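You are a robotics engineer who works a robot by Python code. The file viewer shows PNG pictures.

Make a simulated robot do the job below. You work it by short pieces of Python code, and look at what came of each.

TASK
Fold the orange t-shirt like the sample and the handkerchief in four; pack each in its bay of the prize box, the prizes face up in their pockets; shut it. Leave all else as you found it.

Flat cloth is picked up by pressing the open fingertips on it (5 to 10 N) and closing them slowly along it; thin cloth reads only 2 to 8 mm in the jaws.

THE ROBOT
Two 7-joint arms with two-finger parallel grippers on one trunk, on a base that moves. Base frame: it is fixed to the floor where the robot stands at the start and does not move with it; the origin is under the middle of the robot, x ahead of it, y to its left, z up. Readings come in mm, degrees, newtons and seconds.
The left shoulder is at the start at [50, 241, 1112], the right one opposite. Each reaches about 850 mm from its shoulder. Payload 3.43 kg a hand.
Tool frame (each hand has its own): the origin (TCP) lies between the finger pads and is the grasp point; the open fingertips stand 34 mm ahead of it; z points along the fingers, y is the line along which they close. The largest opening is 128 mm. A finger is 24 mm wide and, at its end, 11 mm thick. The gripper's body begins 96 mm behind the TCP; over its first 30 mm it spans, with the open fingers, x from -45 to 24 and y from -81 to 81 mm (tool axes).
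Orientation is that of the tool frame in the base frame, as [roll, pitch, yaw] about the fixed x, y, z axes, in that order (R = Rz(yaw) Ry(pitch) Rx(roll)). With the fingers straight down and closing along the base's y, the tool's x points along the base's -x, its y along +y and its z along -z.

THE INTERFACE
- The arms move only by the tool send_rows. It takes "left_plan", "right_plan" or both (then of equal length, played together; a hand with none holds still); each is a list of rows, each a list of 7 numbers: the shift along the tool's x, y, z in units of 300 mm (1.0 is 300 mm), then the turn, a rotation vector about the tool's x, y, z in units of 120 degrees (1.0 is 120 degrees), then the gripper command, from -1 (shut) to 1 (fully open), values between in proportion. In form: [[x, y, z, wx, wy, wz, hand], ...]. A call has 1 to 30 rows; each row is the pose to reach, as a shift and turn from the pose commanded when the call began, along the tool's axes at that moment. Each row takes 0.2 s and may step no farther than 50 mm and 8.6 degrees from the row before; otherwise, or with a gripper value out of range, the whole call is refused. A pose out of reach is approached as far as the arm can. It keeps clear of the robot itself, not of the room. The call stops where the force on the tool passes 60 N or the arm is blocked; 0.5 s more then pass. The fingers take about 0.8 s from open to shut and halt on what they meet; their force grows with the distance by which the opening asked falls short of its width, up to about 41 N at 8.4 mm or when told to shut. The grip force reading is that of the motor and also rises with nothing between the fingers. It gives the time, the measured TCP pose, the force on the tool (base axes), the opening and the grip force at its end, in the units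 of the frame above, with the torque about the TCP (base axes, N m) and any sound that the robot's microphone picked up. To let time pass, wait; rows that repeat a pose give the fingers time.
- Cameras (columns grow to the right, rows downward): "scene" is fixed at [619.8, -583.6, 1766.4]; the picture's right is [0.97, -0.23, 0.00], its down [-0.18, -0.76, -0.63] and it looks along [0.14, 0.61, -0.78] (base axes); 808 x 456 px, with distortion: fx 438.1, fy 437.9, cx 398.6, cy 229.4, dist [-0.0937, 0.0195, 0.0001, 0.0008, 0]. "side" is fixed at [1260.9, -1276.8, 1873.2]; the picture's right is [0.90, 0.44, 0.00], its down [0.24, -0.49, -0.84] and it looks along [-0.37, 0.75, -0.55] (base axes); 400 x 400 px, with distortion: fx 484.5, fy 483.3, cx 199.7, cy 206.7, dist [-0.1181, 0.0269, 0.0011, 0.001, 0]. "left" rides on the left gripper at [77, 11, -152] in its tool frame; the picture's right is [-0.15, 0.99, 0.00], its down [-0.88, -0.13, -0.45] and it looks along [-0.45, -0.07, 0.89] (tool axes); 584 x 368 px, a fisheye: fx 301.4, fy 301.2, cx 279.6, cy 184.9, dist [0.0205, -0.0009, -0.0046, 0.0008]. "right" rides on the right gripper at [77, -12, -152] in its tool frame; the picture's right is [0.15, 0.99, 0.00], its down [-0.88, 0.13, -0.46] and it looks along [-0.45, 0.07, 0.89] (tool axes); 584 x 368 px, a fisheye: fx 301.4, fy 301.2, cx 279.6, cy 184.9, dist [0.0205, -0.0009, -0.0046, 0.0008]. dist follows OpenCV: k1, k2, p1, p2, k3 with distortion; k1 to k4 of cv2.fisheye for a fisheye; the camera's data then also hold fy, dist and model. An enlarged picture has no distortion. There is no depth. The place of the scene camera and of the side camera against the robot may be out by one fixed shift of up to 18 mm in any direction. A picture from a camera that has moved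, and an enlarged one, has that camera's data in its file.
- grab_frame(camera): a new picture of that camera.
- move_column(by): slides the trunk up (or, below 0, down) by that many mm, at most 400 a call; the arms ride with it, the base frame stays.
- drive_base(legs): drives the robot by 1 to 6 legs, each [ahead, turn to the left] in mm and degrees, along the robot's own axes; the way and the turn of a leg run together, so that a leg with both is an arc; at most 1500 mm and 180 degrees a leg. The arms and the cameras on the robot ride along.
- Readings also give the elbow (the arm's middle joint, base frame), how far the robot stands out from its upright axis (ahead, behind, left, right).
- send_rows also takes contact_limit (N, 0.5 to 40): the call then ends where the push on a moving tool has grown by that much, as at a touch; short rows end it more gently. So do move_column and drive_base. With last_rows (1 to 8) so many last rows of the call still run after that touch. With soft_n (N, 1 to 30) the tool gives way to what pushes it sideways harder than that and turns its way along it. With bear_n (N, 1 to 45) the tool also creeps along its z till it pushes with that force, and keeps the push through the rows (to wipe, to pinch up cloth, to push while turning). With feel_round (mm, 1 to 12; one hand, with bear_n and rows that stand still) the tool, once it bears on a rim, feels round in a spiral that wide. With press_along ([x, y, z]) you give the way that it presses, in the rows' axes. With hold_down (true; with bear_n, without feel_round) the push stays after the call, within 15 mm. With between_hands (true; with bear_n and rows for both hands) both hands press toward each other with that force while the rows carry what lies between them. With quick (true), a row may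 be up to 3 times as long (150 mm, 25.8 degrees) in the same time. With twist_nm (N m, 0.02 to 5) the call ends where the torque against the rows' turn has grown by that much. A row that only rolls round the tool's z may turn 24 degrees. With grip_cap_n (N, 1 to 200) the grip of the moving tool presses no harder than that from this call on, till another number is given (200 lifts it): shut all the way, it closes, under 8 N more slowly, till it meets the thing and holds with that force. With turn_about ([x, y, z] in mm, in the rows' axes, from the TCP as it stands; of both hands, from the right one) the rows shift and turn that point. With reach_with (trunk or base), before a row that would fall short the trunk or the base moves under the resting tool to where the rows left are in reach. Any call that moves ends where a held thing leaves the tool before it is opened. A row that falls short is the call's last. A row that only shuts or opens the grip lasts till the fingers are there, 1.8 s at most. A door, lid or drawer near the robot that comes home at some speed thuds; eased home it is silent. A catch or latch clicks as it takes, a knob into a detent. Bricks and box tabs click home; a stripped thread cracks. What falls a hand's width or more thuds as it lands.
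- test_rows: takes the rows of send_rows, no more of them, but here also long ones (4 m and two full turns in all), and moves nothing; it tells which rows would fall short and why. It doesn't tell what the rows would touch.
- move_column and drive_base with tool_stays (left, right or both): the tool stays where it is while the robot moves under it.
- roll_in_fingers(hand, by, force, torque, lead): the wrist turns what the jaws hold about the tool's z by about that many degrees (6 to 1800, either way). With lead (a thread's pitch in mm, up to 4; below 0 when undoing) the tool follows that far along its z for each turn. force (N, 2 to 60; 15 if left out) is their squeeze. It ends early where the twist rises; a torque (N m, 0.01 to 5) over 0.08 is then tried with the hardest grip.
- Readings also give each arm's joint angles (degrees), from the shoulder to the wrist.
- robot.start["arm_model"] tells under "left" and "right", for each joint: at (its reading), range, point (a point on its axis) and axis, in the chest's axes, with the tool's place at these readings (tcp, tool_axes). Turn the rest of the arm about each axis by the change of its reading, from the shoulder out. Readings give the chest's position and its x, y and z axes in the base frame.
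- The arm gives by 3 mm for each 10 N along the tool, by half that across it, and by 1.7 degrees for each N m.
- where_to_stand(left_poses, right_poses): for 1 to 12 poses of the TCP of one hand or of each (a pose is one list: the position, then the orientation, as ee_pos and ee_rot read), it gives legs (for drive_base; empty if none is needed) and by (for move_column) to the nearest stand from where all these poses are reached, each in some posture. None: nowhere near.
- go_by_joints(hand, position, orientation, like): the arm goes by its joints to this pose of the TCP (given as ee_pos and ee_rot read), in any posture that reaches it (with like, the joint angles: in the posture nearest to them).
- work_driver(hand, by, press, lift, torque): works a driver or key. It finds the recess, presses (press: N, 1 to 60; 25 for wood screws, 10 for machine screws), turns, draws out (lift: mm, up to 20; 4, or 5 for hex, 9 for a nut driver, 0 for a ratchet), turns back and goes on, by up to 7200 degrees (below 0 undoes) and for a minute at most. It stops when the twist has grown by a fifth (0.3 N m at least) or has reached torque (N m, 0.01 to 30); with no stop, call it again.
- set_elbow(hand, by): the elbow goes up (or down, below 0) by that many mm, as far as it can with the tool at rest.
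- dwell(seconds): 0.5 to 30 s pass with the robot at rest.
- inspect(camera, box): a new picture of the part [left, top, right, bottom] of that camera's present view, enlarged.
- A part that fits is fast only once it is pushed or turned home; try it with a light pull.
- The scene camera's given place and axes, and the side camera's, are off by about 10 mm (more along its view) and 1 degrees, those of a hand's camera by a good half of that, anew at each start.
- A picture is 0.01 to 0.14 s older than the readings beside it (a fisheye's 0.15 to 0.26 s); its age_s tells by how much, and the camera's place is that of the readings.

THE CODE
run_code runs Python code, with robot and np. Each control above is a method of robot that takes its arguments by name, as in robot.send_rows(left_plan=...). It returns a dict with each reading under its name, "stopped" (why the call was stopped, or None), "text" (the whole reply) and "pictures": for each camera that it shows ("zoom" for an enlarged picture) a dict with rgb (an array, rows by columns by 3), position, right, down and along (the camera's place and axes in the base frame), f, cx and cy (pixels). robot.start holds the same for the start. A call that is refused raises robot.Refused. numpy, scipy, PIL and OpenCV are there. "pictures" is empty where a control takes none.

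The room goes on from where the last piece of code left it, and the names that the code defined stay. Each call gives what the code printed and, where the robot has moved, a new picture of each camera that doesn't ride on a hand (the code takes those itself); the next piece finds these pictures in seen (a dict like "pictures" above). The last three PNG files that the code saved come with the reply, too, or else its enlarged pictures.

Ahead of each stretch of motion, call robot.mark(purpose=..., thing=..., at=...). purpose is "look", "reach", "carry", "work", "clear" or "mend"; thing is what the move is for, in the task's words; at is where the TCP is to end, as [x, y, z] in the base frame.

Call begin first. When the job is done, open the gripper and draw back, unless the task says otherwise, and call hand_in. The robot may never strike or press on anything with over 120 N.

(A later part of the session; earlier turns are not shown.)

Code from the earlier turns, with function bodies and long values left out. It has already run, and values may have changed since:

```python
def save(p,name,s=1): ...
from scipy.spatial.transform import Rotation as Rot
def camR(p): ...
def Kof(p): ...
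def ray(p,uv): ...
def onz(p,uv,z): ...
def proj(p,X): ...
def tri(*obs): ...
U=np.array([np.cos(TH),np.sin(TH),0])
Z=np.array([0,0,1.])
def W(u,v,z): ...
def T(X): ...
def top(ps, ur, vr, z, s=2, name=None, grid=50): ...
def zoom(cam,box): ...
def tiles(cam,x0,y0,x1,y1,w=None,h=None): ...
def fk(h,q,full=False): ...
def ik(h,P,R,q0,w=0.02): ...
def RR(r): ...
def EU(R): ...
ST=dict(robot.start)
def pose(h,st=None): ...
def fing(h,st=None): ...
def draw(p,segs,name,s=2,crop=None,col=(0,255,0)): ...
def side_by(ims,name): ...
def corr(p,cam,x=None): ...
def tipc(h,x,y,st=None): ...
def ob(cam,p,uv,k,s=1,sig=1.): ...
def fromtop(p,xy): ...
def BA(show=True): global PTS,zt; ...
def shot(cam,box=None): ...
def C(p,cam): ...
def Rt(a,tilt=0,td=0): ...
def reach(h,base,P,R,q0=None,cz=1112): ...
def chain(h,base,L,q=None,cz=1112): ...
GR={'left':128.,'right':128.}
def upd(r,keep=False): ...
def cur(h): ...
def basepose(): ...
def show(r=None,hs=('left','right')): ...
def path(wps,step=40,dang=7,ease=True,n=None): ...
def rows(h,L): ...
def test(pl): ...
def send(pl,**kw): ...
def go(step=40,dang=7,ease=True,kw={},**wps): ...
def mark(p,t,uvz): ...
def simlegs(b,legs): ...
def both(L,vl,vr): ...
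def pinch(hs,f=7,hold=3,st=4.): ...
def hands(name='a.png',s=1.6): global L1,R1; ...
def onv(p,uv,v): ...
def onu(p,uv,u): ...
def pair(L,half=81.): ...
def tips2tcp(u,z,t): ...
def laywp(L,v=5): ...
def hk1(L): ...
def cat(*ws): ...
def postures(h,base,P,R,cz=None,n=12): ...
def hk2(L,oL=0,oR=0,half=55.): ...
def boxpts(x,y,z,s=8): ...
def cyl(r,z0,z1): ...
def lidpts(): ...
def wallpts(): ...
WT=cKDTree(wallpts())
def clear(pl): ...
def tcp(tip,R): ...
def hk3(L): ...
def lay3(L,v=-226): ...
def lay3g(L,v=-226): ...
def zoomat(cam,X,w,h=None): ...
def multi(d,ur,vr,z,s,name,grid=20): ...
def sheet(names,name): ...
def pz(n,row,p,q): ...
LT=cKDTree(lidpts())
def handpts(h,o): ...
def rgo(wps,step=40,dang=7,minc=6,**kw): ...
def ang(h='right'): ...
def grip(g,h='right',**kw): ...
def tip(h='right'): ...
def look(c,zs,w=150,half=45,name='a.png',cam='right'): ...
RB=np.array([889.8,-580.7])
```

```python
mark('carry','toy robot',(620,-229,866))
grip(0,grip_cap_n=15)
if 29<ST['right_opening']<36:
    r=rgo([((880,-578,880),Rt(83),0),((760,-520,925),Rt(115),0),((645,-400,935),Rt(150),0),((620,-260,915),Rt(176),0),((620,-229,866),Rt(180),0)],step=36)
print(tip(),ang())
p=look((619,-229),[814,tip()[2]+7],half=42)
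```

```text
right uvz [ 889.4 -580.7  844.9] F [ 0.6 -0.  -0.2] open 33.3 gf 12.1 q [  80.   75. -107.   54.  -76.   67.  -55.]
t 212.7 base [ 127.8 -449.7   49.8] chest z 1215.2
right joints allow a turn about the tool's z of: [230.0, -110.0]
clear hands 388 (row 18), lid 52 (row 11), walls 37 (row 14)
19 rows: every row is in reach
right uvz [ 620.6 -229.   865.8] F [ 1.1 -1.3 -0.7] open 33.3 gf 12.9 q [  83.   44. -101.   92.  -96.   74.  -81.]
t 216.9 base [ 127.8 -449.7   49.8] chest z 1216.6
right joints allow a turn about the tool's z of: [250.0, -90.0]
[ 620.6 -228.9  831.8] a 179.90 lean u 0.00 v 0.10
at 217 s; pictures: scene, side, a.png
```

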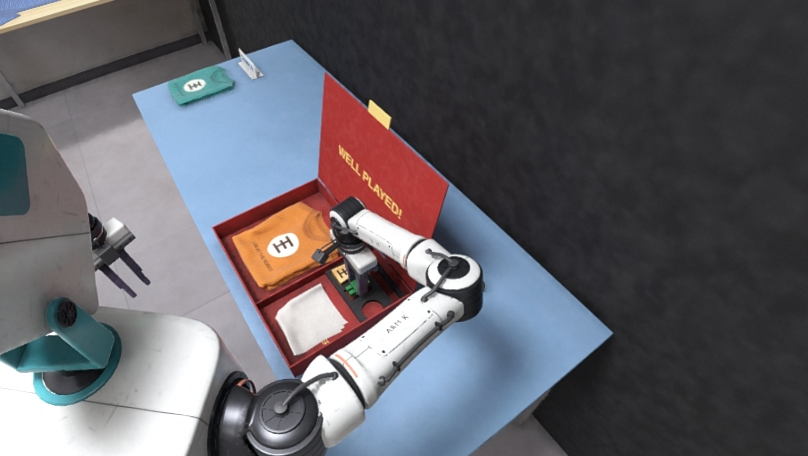

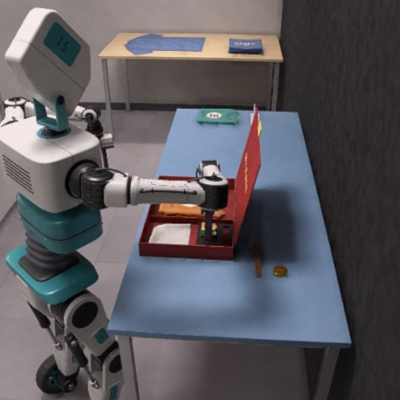

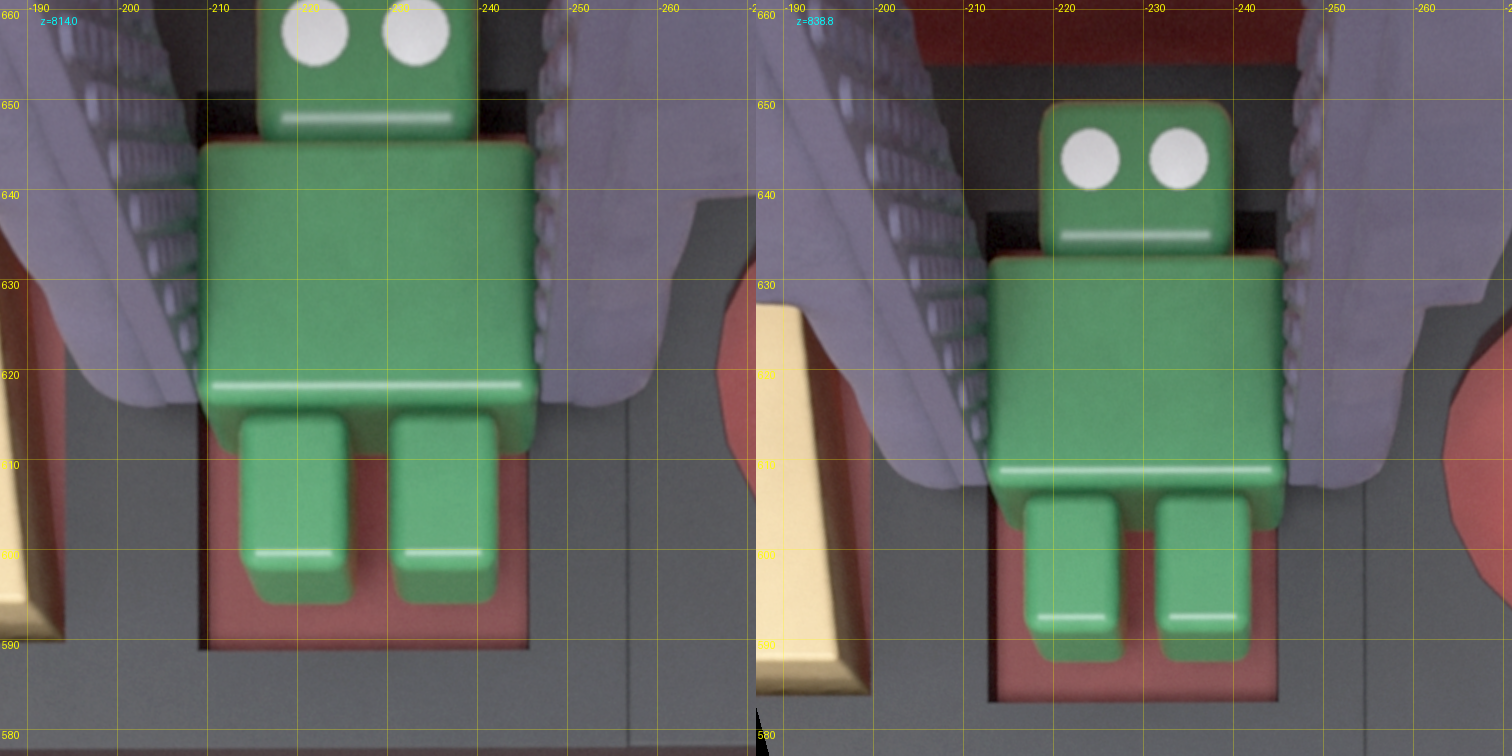

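```python
mark('carry','toy robot',(620,-227.2,849))
r=rgo([((619.9,-227.2,862),Rt(180),0),((619.9,-227.2,849),Rt(180),0)],step=4,contact_limit=6)
print(tip(),ang())
p=look((619,-229),[813,tip()[2]+7],half=42)
```

```text
clear hands 386 (row 4), lid 63 (row 6), walls 73 (row 5)
7 rows: every row is in reach
right uvz [ 620.3 -227.2  848.9] F [ 0.6 -0.7 -0.1] open 33.3 gf 12.5 q [  81.   43. -102.   90.  -97.   72.  -81.]
t 218.6 base [ 127.8 -449.7   49.8] chest z 1216.6
right joints allow a turn about the tool's z of: [250.0, -90.0]
[ 620.3 -227.1  814.9] a 179.80 lean u 0.00 v 0.20
at 219 s; pictures: scene, side, a.png
```

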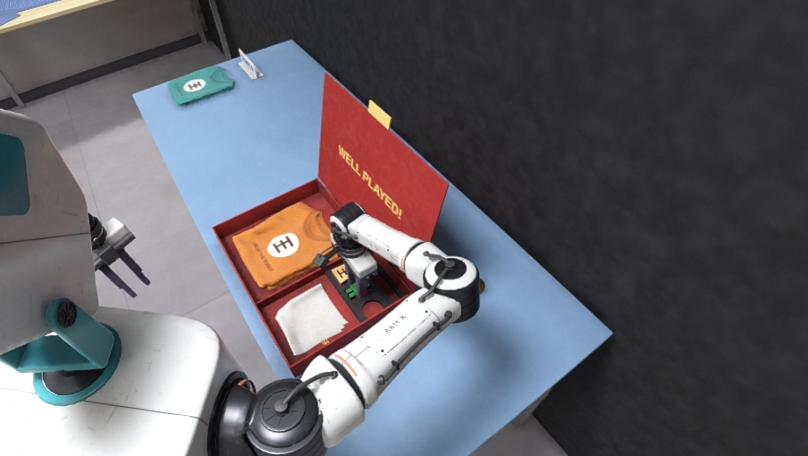

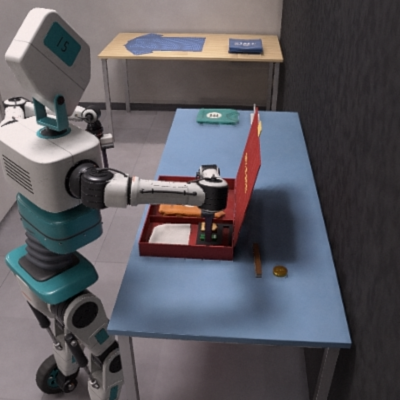

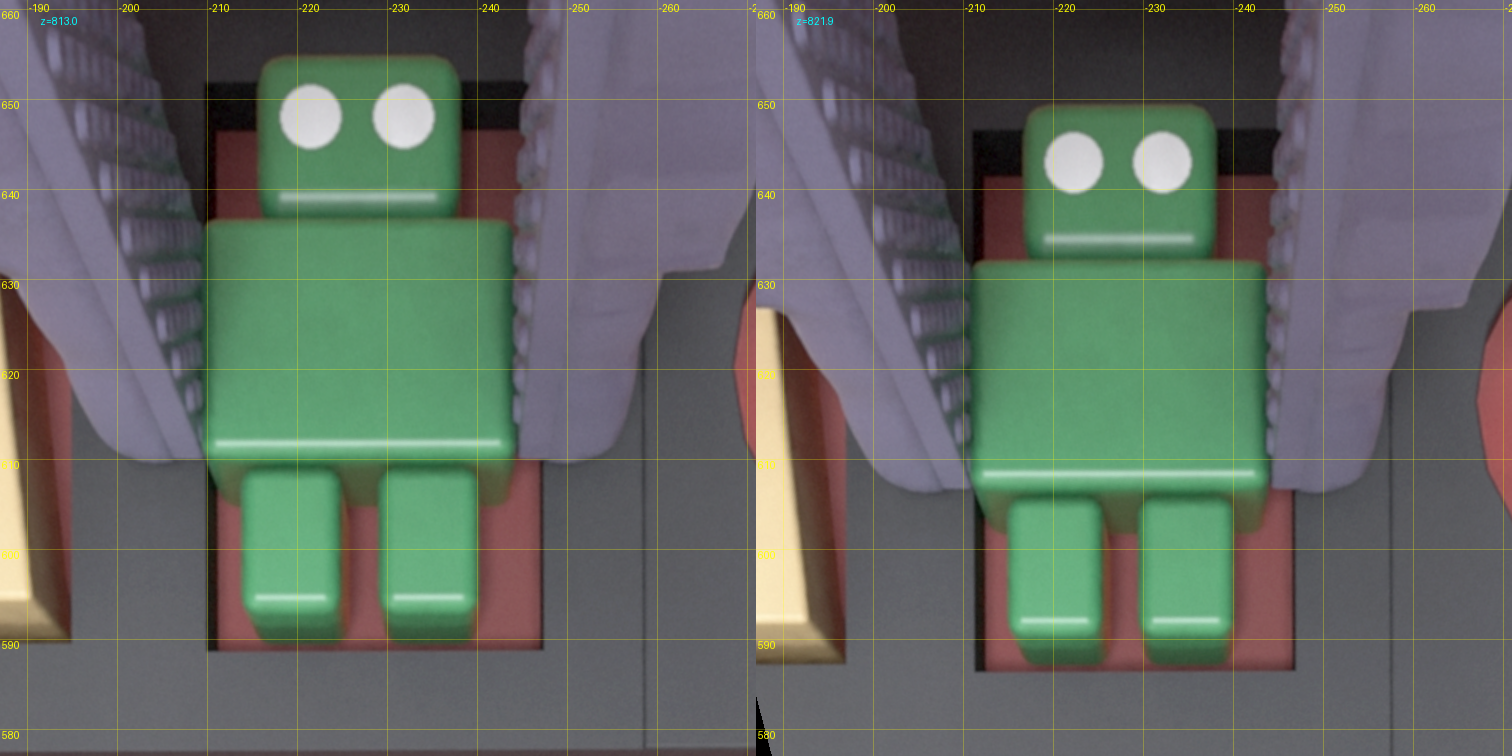

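```python
mark('clear','toy robot',(620,-235,895))
grip(41)
MD=np.array([872.6,-387.6])
mark('reach','medal',(*MD,856))
r=rgo([((620,-231,890),Rt(178),42),((630,-350,925),Rt(150),52),((720,-485,915),Rt(115),62),((850,-450,885),Rt(92),64),((*MD,856),Rt(88),64)],step=40)
print(tip(),ang())
p=look(MD,[812.5,800],half=40)
save(zoomat('scene',W(620,-220,814),90),'b.png',1.3)
```

```text
right uvz [ 620.2 -227.3  848.8] F [ 0.5 -0.6 -0.6] open 41.3 gf 0.1 q [  81.   43. -102.   90.  -97.   72.  -81.]
t 219.2 base [ 127.8 -449.7   49.8] chest z 1216.6
right joints allow a turn about the tool's z of: [250.0, -90.0]
clear hands 386 (row 0), lid 47 (row 7), walls 28 (row 4)
18 rows: every row is in reach
right uvz [ 872.3 -386.8  855.7] F [-0.7 -0.1 -0.9] open 64.4 gf 0.1 q [  80.   53. -100.   47.  -82.   72.  -45.]
t 223.3 base [ 127.8 -449.7   49.8] chest z 1218.5
right joints allow a turn about the tool's z of: [220.0, -120.0]
[ 872.3 -386.9  821.7] a 88.00 lean u -0.10 v -0.10
at 223 s; pictures: scene, side, a.png, b.png
```

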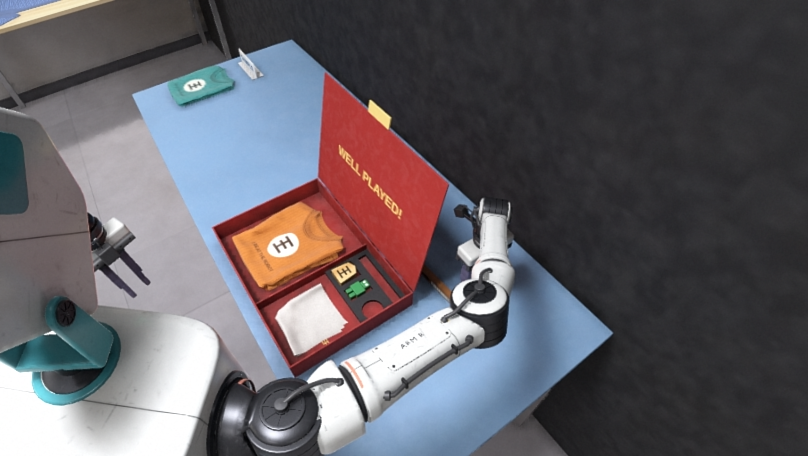

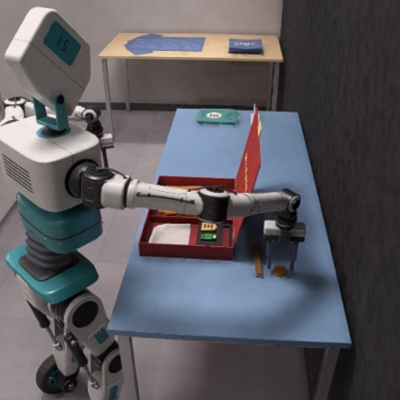

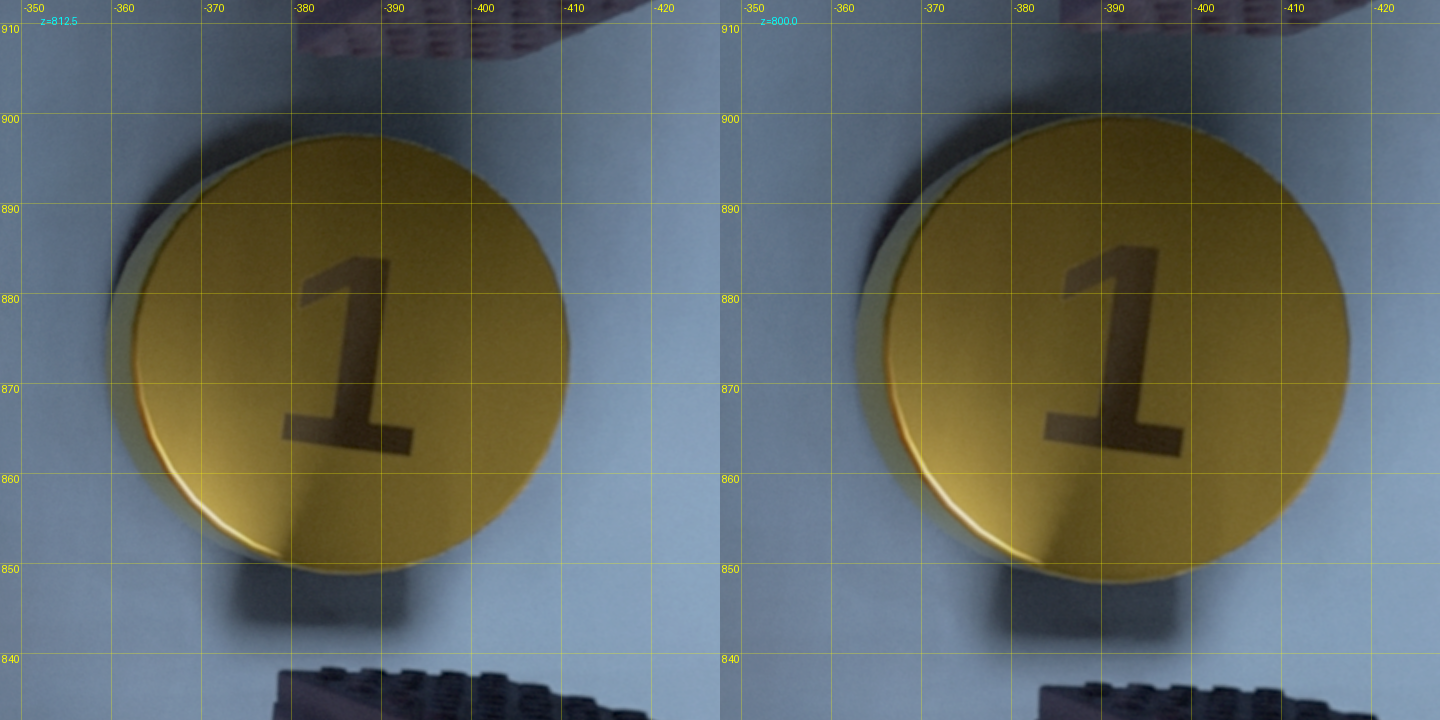

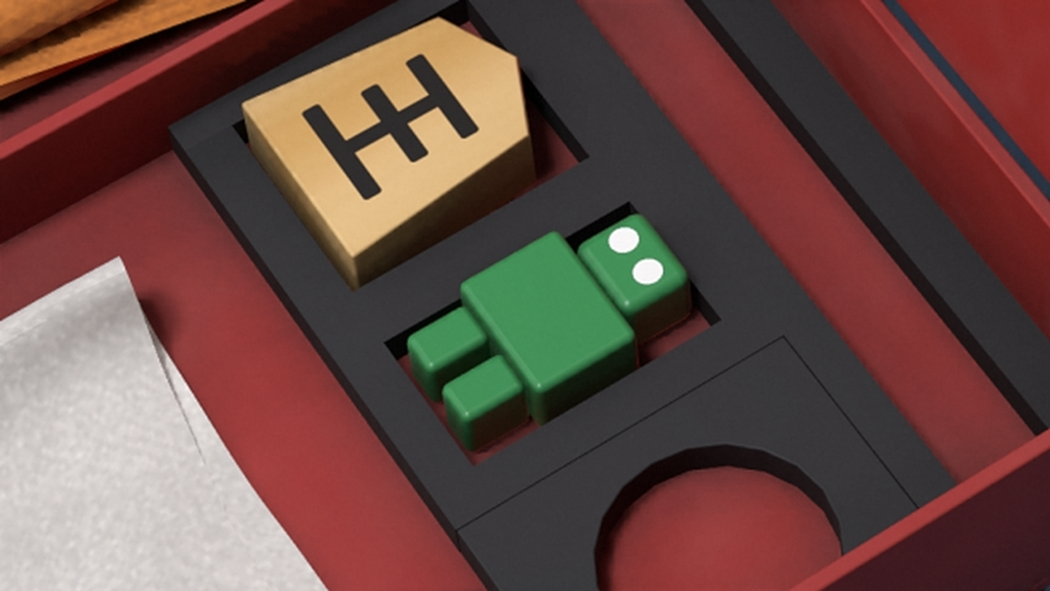

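```python
MD=np.array([873.4,-387.5])
r=rgo([((*MD,840),Rt(88),64)],step=6,contact_limit=6)
print(tip(),ang())
p=look(MD,[812,800],half=40)
```

```text
clear hands 695 (row 0), lid 65 (row 0), walls 119 (row 0)
5 rows: every row is in reach
right uvz [ 873.7 -387.1  839.6] F [-0.9 -0.8 -0.2] open 64.4 gf 0.0 q [  78.   52. -100.   45.  -81.   71.  -46.]
t 224.6 base [ 127.8 -449.7   49.8] chest z 1218.5
right joints allow a turn about the tool's z of: [220.0, -120.0]
[ 873.7 -387.1  805.6] a 88.10 lean u -0.10 v -0.10
at 225 s; pictures: scene, side, a.png
```

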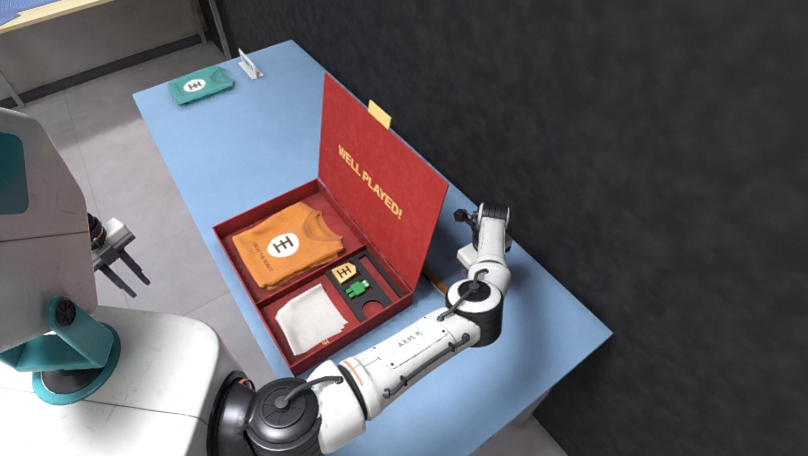

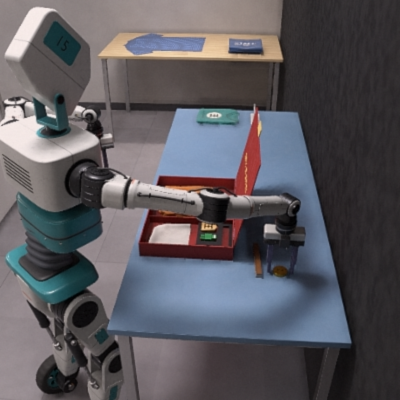

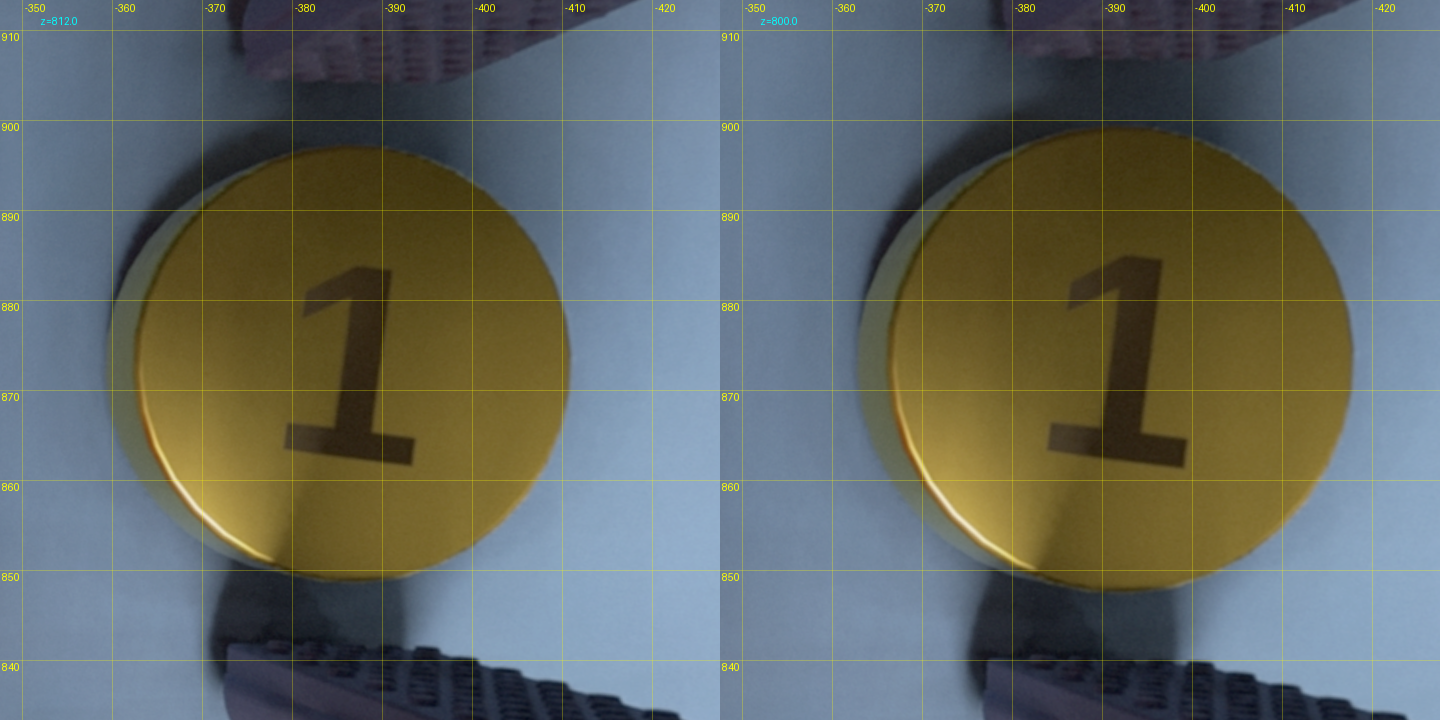

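```python
mark('carry','medal',(619.5,-295,860))
grip(0,grip_cap_n=22)
if 44<ST['right_opening']<51:
    r=rgo([((868,-398,872),Rt(88),0),((830,-470,905),Rt(90),0),((715,-490,922),Rt(93),0),((628,-400,926),Rt(95),0),((619.5,-305,915),Rt(95),0),((619.8,-295.5,860),Rt(95),0)],step=34)
print(tip(),ang())
p=look((619,-295),[813,tip()[2]+6.5],half=40)
```

```text
right uvz [ 873.6 -387.3  839.7] F [-0.7 -0.1 -0.8] open 47.8 gf 19.3 q [  78.   52. -100.   45.  -81.   71.  -46.]
t 226.2 base [ 127.8 -449.7   49.8] chest z 1218.5
right joints allow a turn about the tool's z of: [220.0, -120.0]
clear hands 422 (row 17), lid 45 (row 17), walls 22 (row 15)
18 rows: every row is in reach
right uvz [ 619.7 -295.4  859.6] F [ 0.9  1.  -0.2] open 47.8 gf 19.1 q [  83.   55. -104.  104.  -99.   72.    6.]
t 230.2 base [ 127.8 -449.7   49.8] chest z 1217.7
right joints allow a turn about the tool's z of: [160.0, -170.0]
[ 619.8 -295.4  825.6] a 95.00 lean u 0.21 v -0.08
at 230 s; pictures: scene, side, a.png
```

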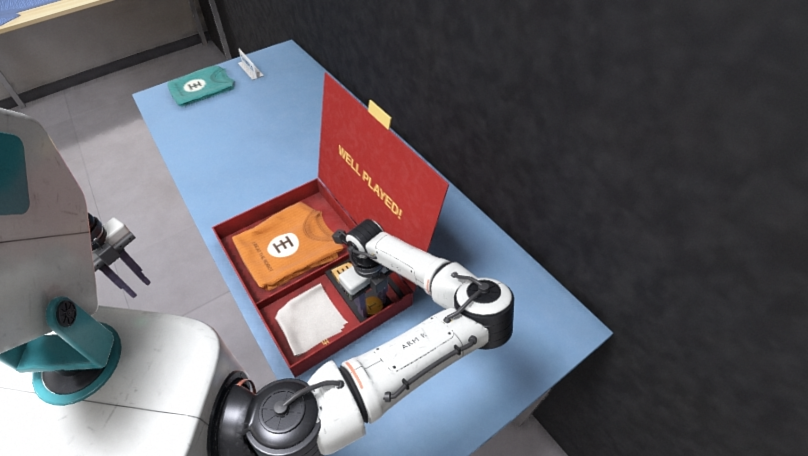

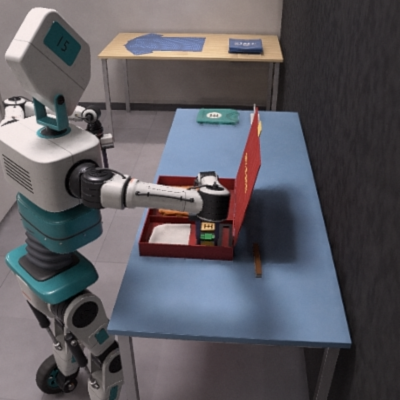

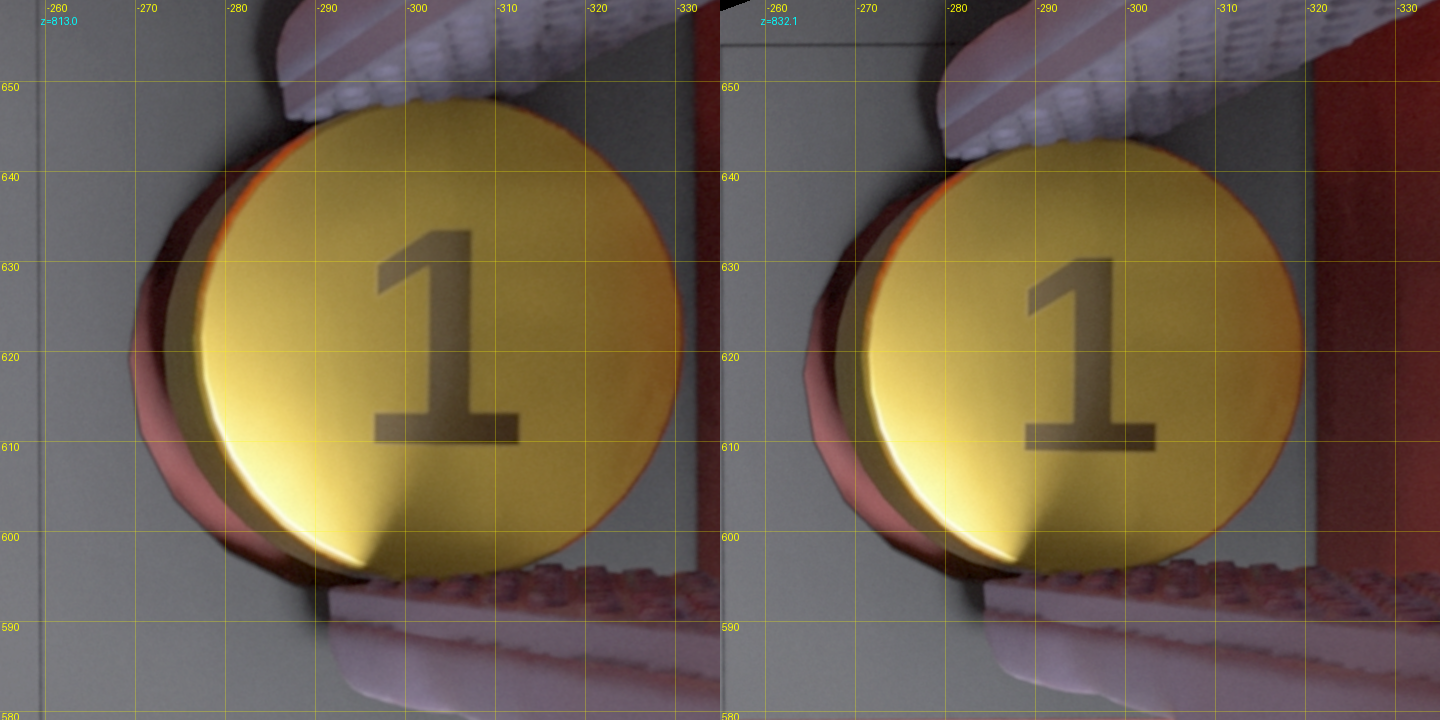

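```python
print(cur('right'), basepose())
look((619.5,-295.5),[814,826],w=150,half=45,cam='right')
```

```text
(array([685. , -47.8, 860. ]), array([[-0.4,  0.9,  0. ],
       [ 0.9,  0.4,  0. ],
       [ 0. ,  0. , -1. ]])) (np.float64(127.7676081857515), np.float64(-449.7195662838035), 49.8)
at 230 s; pictures: a.png
```

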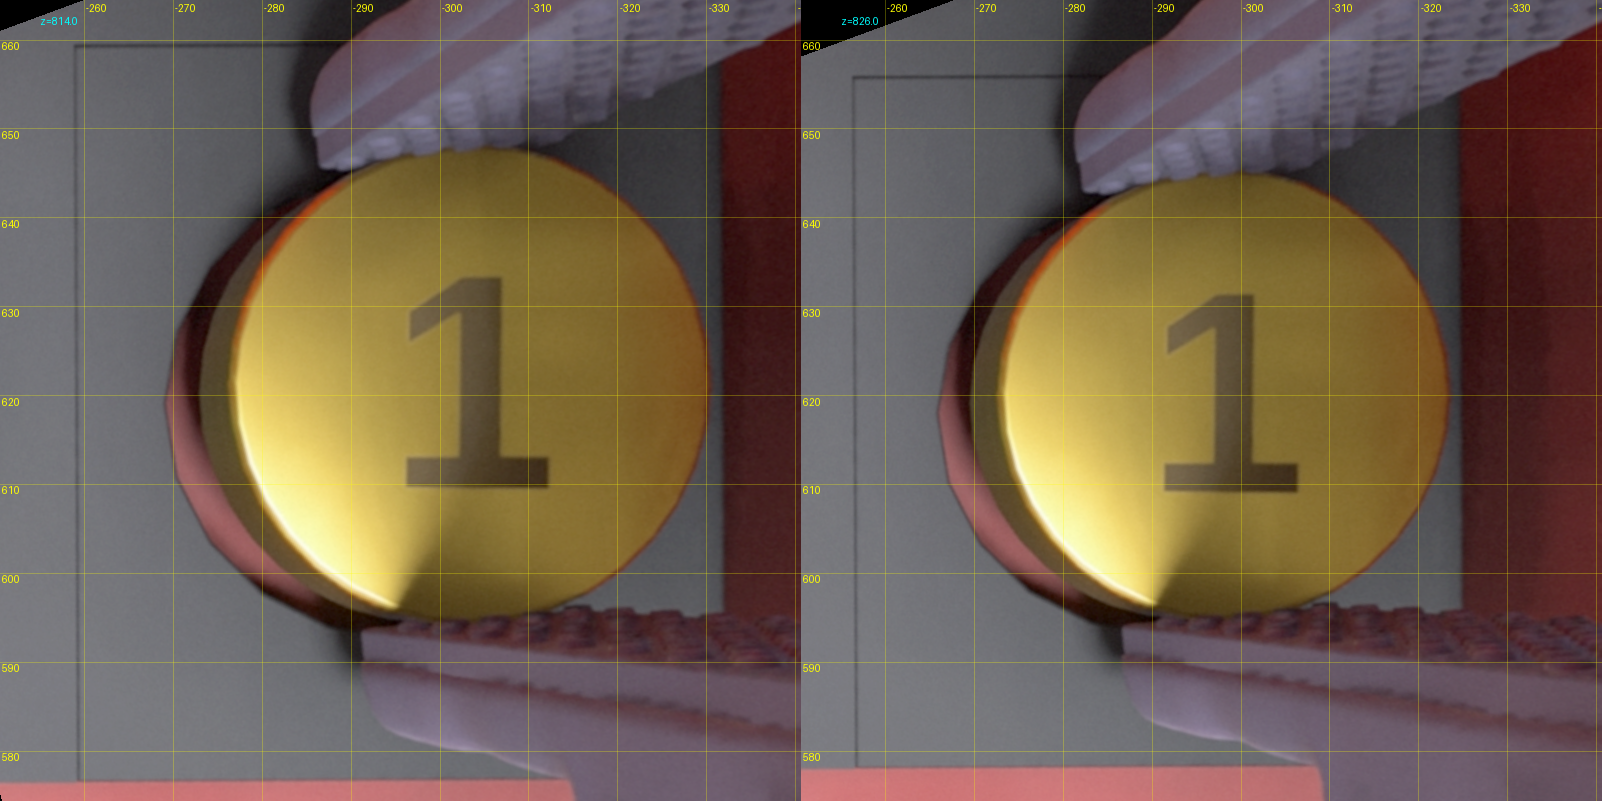

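```python
mark('carry','medal',(619.8,-295.5,848.7))
r=rgo([((619.8,-295.5,848.7),Rt(95),None)],step=4,minc=3,contact_limit=6)
print(GR)
look((619.5,-295.5),[814,818],w=150,half=45,cam='right')
```

```text
clear hands 422 (row 2), lid 43 (row 4), walls 23 (row 3)
5 rows: every row is in reach
right uvz [ 619.9 -295.5  848.2] F [ 0.5 -0.1  0.3] open 47.8 gf 19.0 q [  82.   54. -104.  103. -100.   71.    6.]
t 231.5 base [ 127.8 -449.7   49.8] chest z 1217.7
right joints allow a turn about the tool's z of: [170.0, -170.0]
{'left': np.float64(30.0), 'right': np.float64(0.0)}
at 232 s; pictures: scene, side, a.png
```

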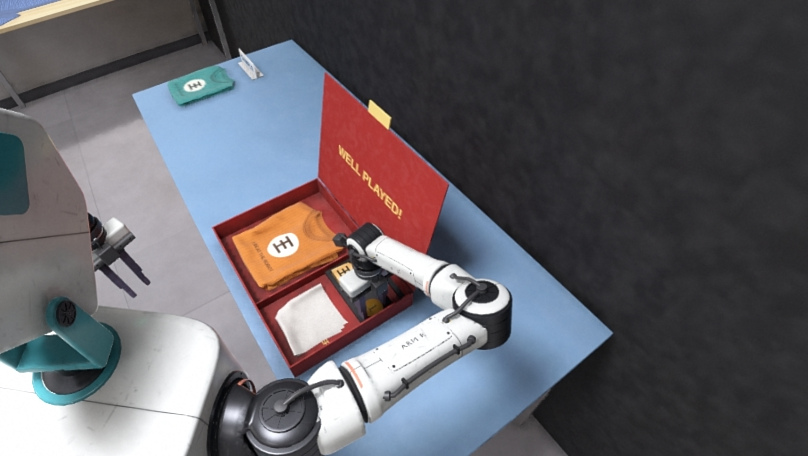

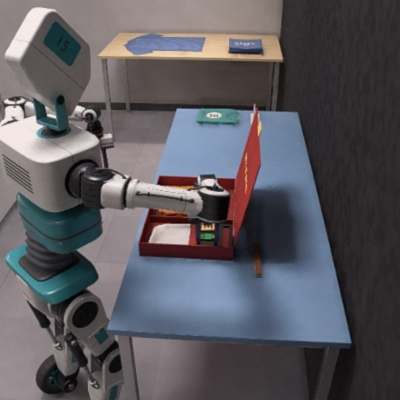

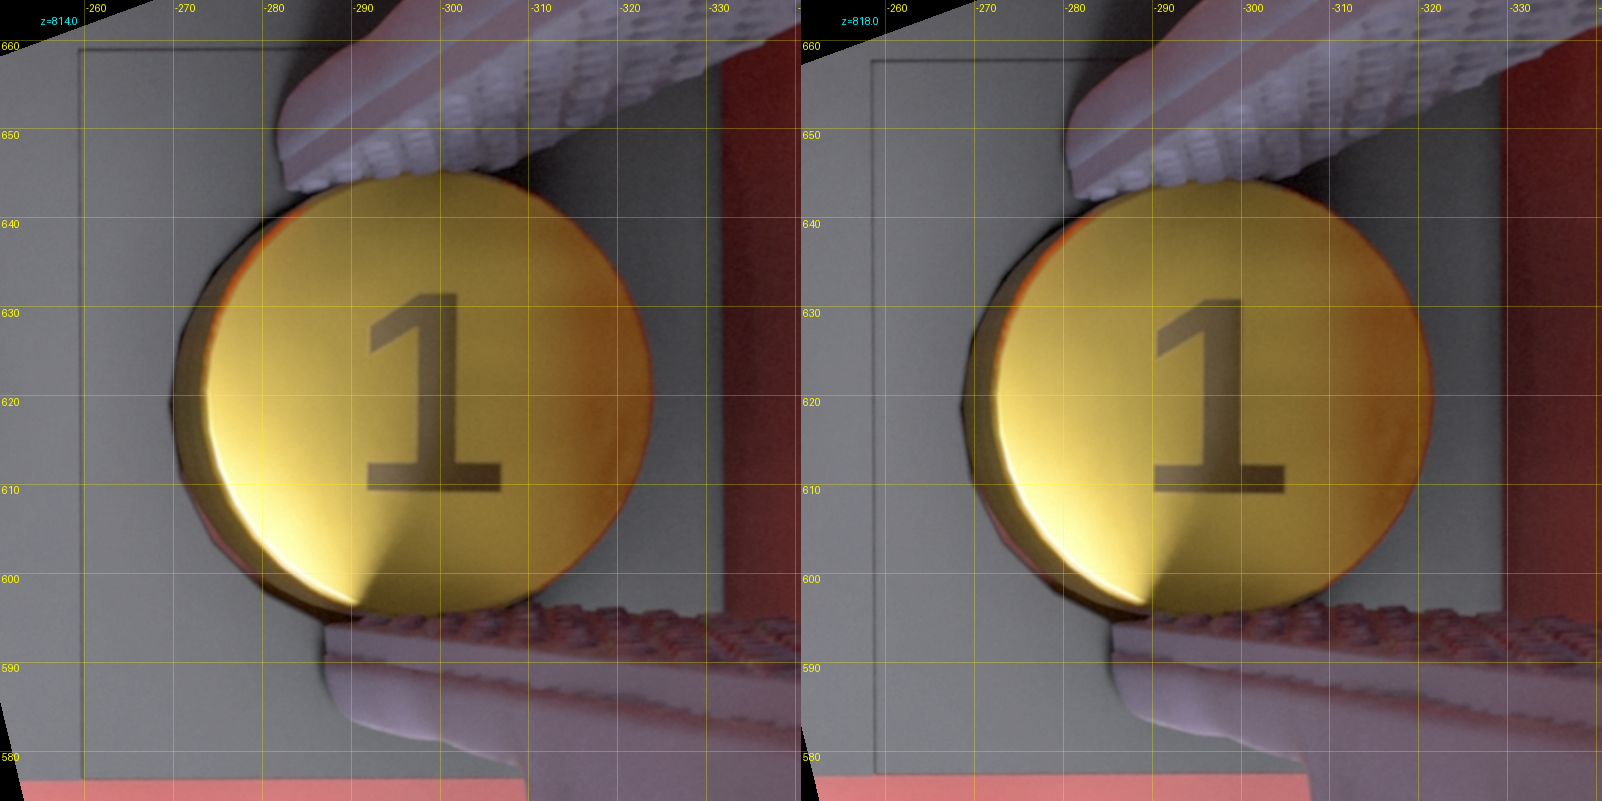

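```python
mark('clear','medal',(619.8,-295.5,848.7))
grip(57)
look((619.5,-295.5),[812,814],w=150,half=45,cam='right')
p=zoomat('side',W(795,-333,810),70,70);save(p,'b.png',1)
```

```text
right uvz [ 619.9 -295.4  848.2] F [ 0.5 -0.1  0.9] open 56.9 gf 0.0 q [  82.   54. -104.  103. -100.   71.    6.]
t 232.3 base [ 127.8 -449.7   49.8] chest z 1217.7
right joints allow a turn about the tool's z of: [170.0, -170.0]
at 232 s; pictures: scene, side, a.png, b.png
```

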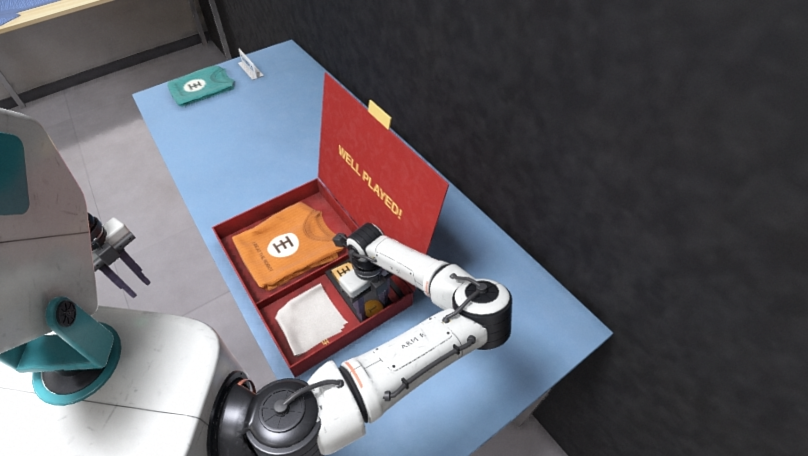

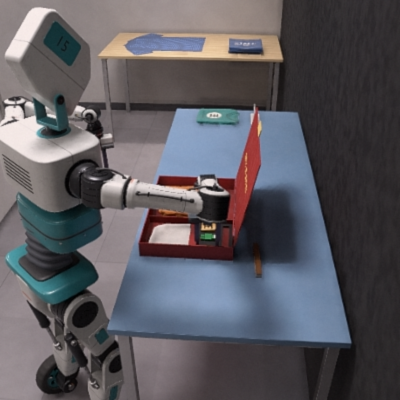

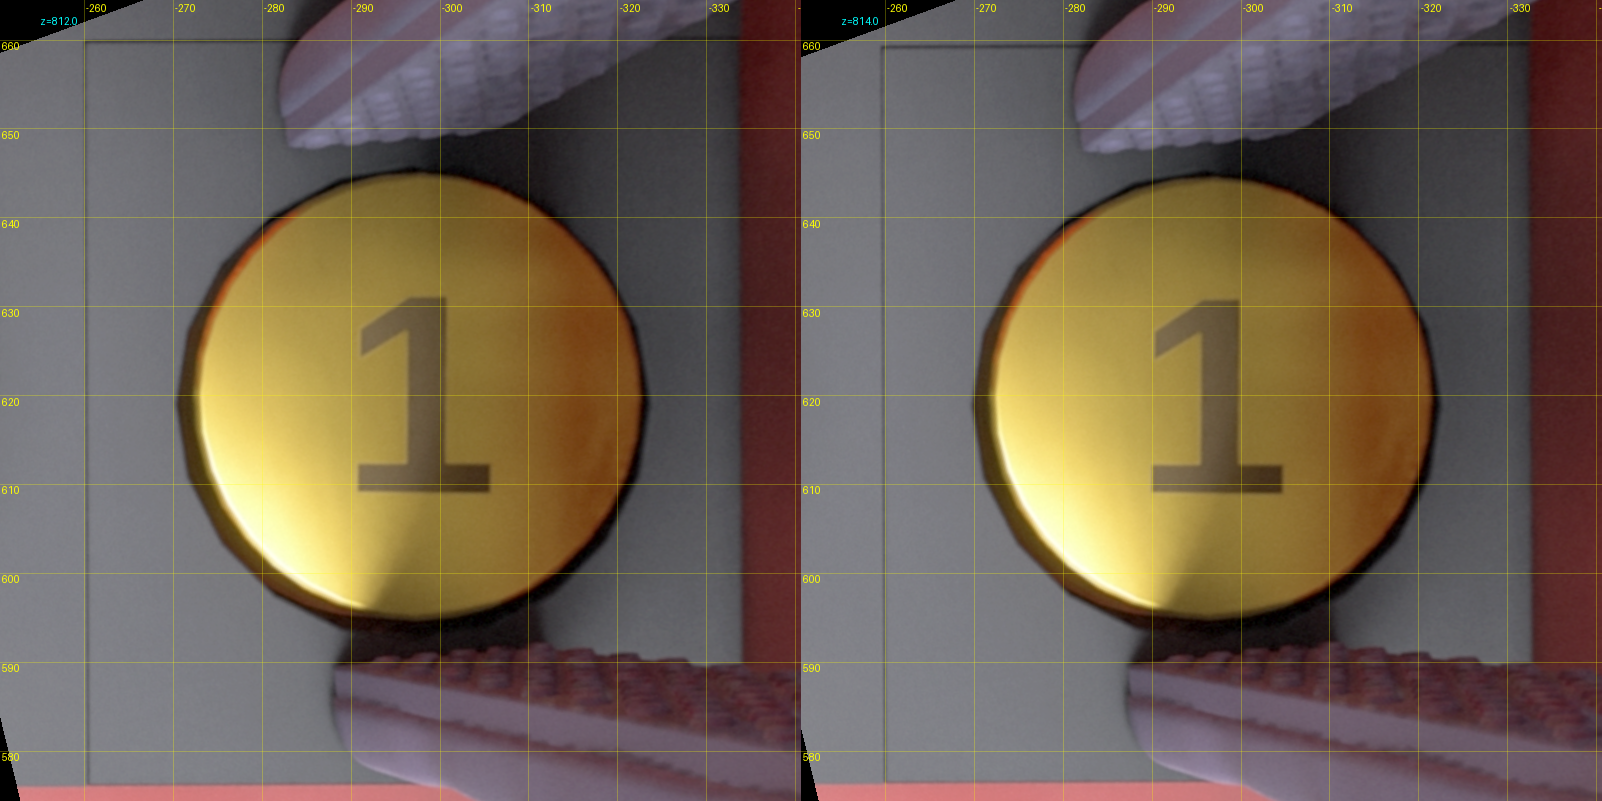

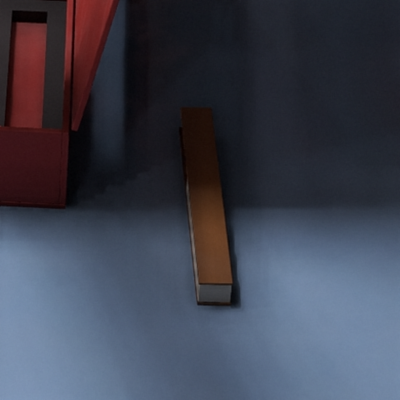

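```python
print(ST.keys())
print(T(ST['right_elbow']))
```

```text
dict_keys(['stopped', 'text', 'time_s', 'left_ee_pos', 'left_ee_rot', 'left_contact_force', 'left_torque', 'left_opening', 'left_grip_force', 'left_joint angles', 'left_elbow', 'right_ee_pos', 'right_ee_rot', 'right_contact_force', 'right_torque', 'right_opening', 'right_grip_force', 'right_joint angles', 'right_elbow', 'trunk travel left (down, up)', 'robot x, y, heading', 'stands out', 'chest position', 'chest axes', 'pictures', 'arm_model', "left joints allow a turn about the tool's z of", "right joints allow a turn about the tool's z of", 'stopped in row 5 (right hand)', 'left_mean force', 'right_mean force', 'stopped in row 7 (left hand)', 'cut short', 'stopped in row 6 (left hand)', 'stopped in row 5 (left hand)'])
[ 651.3 -575.8 1186. ]
at 232 s; pictures: none, as the robot has not moved
```

```python
def armpts(h,base,q,cz):
    u,v,hd=base;B=Rot.from_euler('z',hd+21.5,degrees=True).as_matrix();o=W(u,v,cz)
    _,_,pts=fk(h,q,True);return [B@p+o for p in pts]
def evalpose(h,P,R,g,q0=None,base=None,cz=None,pr=True):
    base=basepose() if base is None else base;cz=cz or ST['chest position'][2]
    q0=np.array(ST[h+'_joint angles'],float) if q0 is None else q0
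    q,e,d,el=reach(h,base,P,R,q0,cz);A=armpts(h,base,q,cz)
    seg=np.linspace(A[3],A[5],20);fa=LT.query(seg)[0].min()-48
    X=handpts(h,g)@R.T+P
    l=LT.query(X)[0];w=WT.query(X)[0]
    if pr: print('  err %.0f dist %.0f lid %.0f (tool z %.0f) walls %.0f forearm %.0f'%(e,d,l.min(),handpts(h,g)[l.argmin()][2],w.min(),fa),np.round(q),np.round(el))
    return q,e,l.min(),w.min(),fa
fc=np.array([795.5,-333.2]);fd=np.array([np.cos(np.radians(93)),np.sin(np.radians(93))])
for off in (45,55,65):
  for lean in (0,8,15):
    R=Rt(93,lean,93);tp=W(*(fc-off*fd),808+12*np.sin(np.radians(lean)));P=tp-34*R[:,2]
    print('grasp off',off,'lean',lean,T(P),end='');evalpose('right',P,R,40)
for off in (55,):
  for lean in (0,8,15):
    for lu in (8,10,12,15):
        R=Rot.from_rotvec(np.cross(-Z,U)*np.radians(lu)).as_matrix()@Rt(90,lean,90);tp=W(681.7,-233-off,819);P=tp-34*R[:,2]
        print('place off',off,'lean',lean,lu,T(P),end='');evalpose('right',P,R,28)
```

```text
grasp off 45 lean 0 [ 797.9 -378.1  842. ]  err 0 dist 511 lid 4 (tool z -280) walls 58 forearm 8 [  80.   62. -101.   74.  -89.   69.  -31.] [ 649. -617. 1185.]
grasp off 45 lean 8 [ 798.1 -382.9  843.3]  err 0 dist 500 lid 14 (tool z -190) walls 61 forearm 40 [ 78.  68. -99.  78. -85.  62. -35.] [ 643. -648. 1186.]
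grasp off 45 lean 15 [ 798.3 -386.9  843.9]  err 0 dist 495 lid 15 (tool z -190) walls 63 forearm 71 [ 75.  72. -98.  80. -80.  56. -41.] [ 635. -671. 1186.]
grasp off 55 lean 0 [ 798.4 -388.1  842. ]  err 0 dist 508 lid 12 (tool z -280) walls 64 forearm 16 [  80.   64. -102.   75.  -89.   69.  -31.] [ 648. -625. 1186.]
grasp off 55 lean 8 [ 798.6 -392.9  843.3]  err 0 dist 498 lid 14 (tool z -190) walls 67 forearm 50 [  78.   69. -100.   78.  -85.   62.  -36.] [ 641. -655. 1187.]
grasp off 55 lean 15 [ 798.8 -396.9  843.9]  err 0 dist 493 lid 21 (tool z -169) walls 70 forearm 81 [ 75.  74. -99.  80. -80.  56. -42.] [ 633. -678. 1188.]
grasp off 65 lean 0 [ 798.9 -398.1  842. ]  err 0 dist 505 lid 16 (tool z -190) walls 71 forearm 25 [  80.   65. -102.   76.  -89.   69.  -32.] [ 646. -633. 1187.]
grasp off 65 lean 8 [ 799.1 -402.8  843.3]  err 0 dist 496 lid 15 (tool z -190) walls 75 forearm 59 [  78.   71. -100.   79.  -85.   62.  -37.] [ 639. -663. 1189.]
grasp off 65 lean 15 [ 799.4 -406.9  843.9]  err 0 dist 491 lid 28 (tool z -148) walls 77 forearm 90 [ 76.  75. -99.  81. -79.  55. -43.] [ 631. -684. 1190.]
place off 55 lean 0 8 [ 677.  -288.   852.7]  err 0 dist 430 lid 5 (tool z -5) walls 1 forearm 66 [  83.   54. -105.   98. -106.   71.    9.] [ 654. -570. 1190.]
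place off 55 lean 0 10 [ 675.8 -288.   852.5]  err 0 dist 424 lid 6 (tool z 0) walls 1 forearm 75 [  83.   53. -106.  100. -108.   72.   11.] [ 654. -569. 1189.]
place off 55 lean 0 12 [ 674.6 -288.   852.3]  err 0 dist 419 lid 7 (tool z 0) walls 1 forearm 82 [  83.   53. -106.  101. -111.   72.   14.] [ 654. -568. 1189.]
place off 55 lean 0 15 [ 672.9 -288.   851.8]  err 0 dist 411 lid 9 (tool z 0) walls 2 forearm 92 [  83.   53. -107.  103. -115.   73.   17.] [ 653. -565. 1188.]
place off 55 lean 8 8 [ 677.  -292.7  852.3]  err 0 dist 408 lid 4 (tool z -96) walls 1 forearm 65 [  82.   60. -104.  104. -109.   63.    9.] [ 651. -607. 1188.]
place off 55 lean 8 10 [ 675.9 -292.7  852.2]  err 0 dist 402 lid 6 (tool z -5) walls 1 forearm 74 [  82.   60. -105.  105. -112.   64.   11.] [ 651. -607. 1188.]
place off 55 lean 8 12 [ 674.7 -292.7  851.9]  err 0 dist 396 lid 7 (tool z 0) walls 1 forearm 82 [  81.   60. -105.  107. -116.   65.   14.] [ 651. -606. 1187.]
place off 55 lean 8 15 [ 673.  -292.7  851.5]  err 0 dist 387 lid 9 (tool z 0) walls 1 forearm 94 [  81.   60. -105.  109. -120.   66.   18.] [ 651. -604. 1185.]
place off 55 lean 15 8 [ 677.1 -296.8  851.5]  err 0 dist 393 lid 3 (tool z -96) walls 0 forearm 65 [  80.   66. -104.  108. -112.   55.    8.] [ 645. -638. 1187.]
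place off 55 lean 15 10 [ 676.  -296.8  851.3]  err 0 dist 386 lid 6 (tool z -5) walls 1 forearm 73 [  79.   66. -104.  109. -116.   56.   11.] [ 645. -637. 1186.]
place off 55 lean 15 12 [ 674.9 -296.8  851.1]  err 0 dist 380 lid 7 (tool z -5) walls 1 forearm 81 [  79.   66. -104.  111. -120.   57.   14.] [ 645. -637. 1185.]
place off 55 lean 15 15 [ 673.2 -296.8  850.7]  err 0 dist 372 lid 9 (tool z 0) walls 1 forearm 93 [  78.   65. -104.  113. -125.   58.   18.] [ 645. -635. 1183.]
at 232 s; pictures: none, as the robot has not moved
```

```python
def fore(pl,h='right',base=None,cz=None):
    q=np.array(ST[h+'_joint angles'],float);out=[]
    for P,R,g in pl[h]:
        q,e,l,w,fa=evalpose(h,P,R,max(g,3),q,base,cz,pr=False);out.append((e,fa))
    out=np.array(out);print('ik err %.0f, forearm-lid %.0f (row %d)'%(out[:,0].max(),out[:,1].min(),out[:,1].argmin()),np.round(q));return out[:,1].min()
RF=Rt(93,7,93)
tpf=W(*(fc-52*fd),809.5);PF=T(tpf-34*RF[:,2]);print(PF)
wps=[((620,-296,880),Rt(95),57),((624,-325,922),Rt(95),55),((660,-430,935),Rt(94,4,93),50),((730,-472,922),RF,44),((797,-452,895),RF,42),((PF[0]+1,PF[1]-4,866),RF,42)]
pl=path(dict(right=wps),40,7);c=clear(pl);fa=fore(pl);t=test(pl)
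if min(c)>8 and fa>15 and 'every row' in t['text']:
    mark('reach','fan',wps[-1][0])
    r=send(pl);show(r,['right'])
    hands()
```

```text
[ 798.4 -389.3  843.2]
clear hands 422 (row 0), lid 10 (row 12), walls 21 (row 0)
ik err 0, forearm-lid 45 (row 12) [  84.   70. -104.   80.  -84.   65.  -35.]
13 rows: every row is in reach
right uvz [ 800.  -392.9  865.4] F [-0.1 -0.2  0.4] open 43.3 gf 0.0 q [  85.   69. -105.   79.  -84.   65.  -35.]
t 235.3 base [ 127.8 -449.7   49.8] chest z 1216.1
right joints allow a turn about the tool's z of: [200.0, -130.0]
at 235 s; pictures: scene, side, a.png
```

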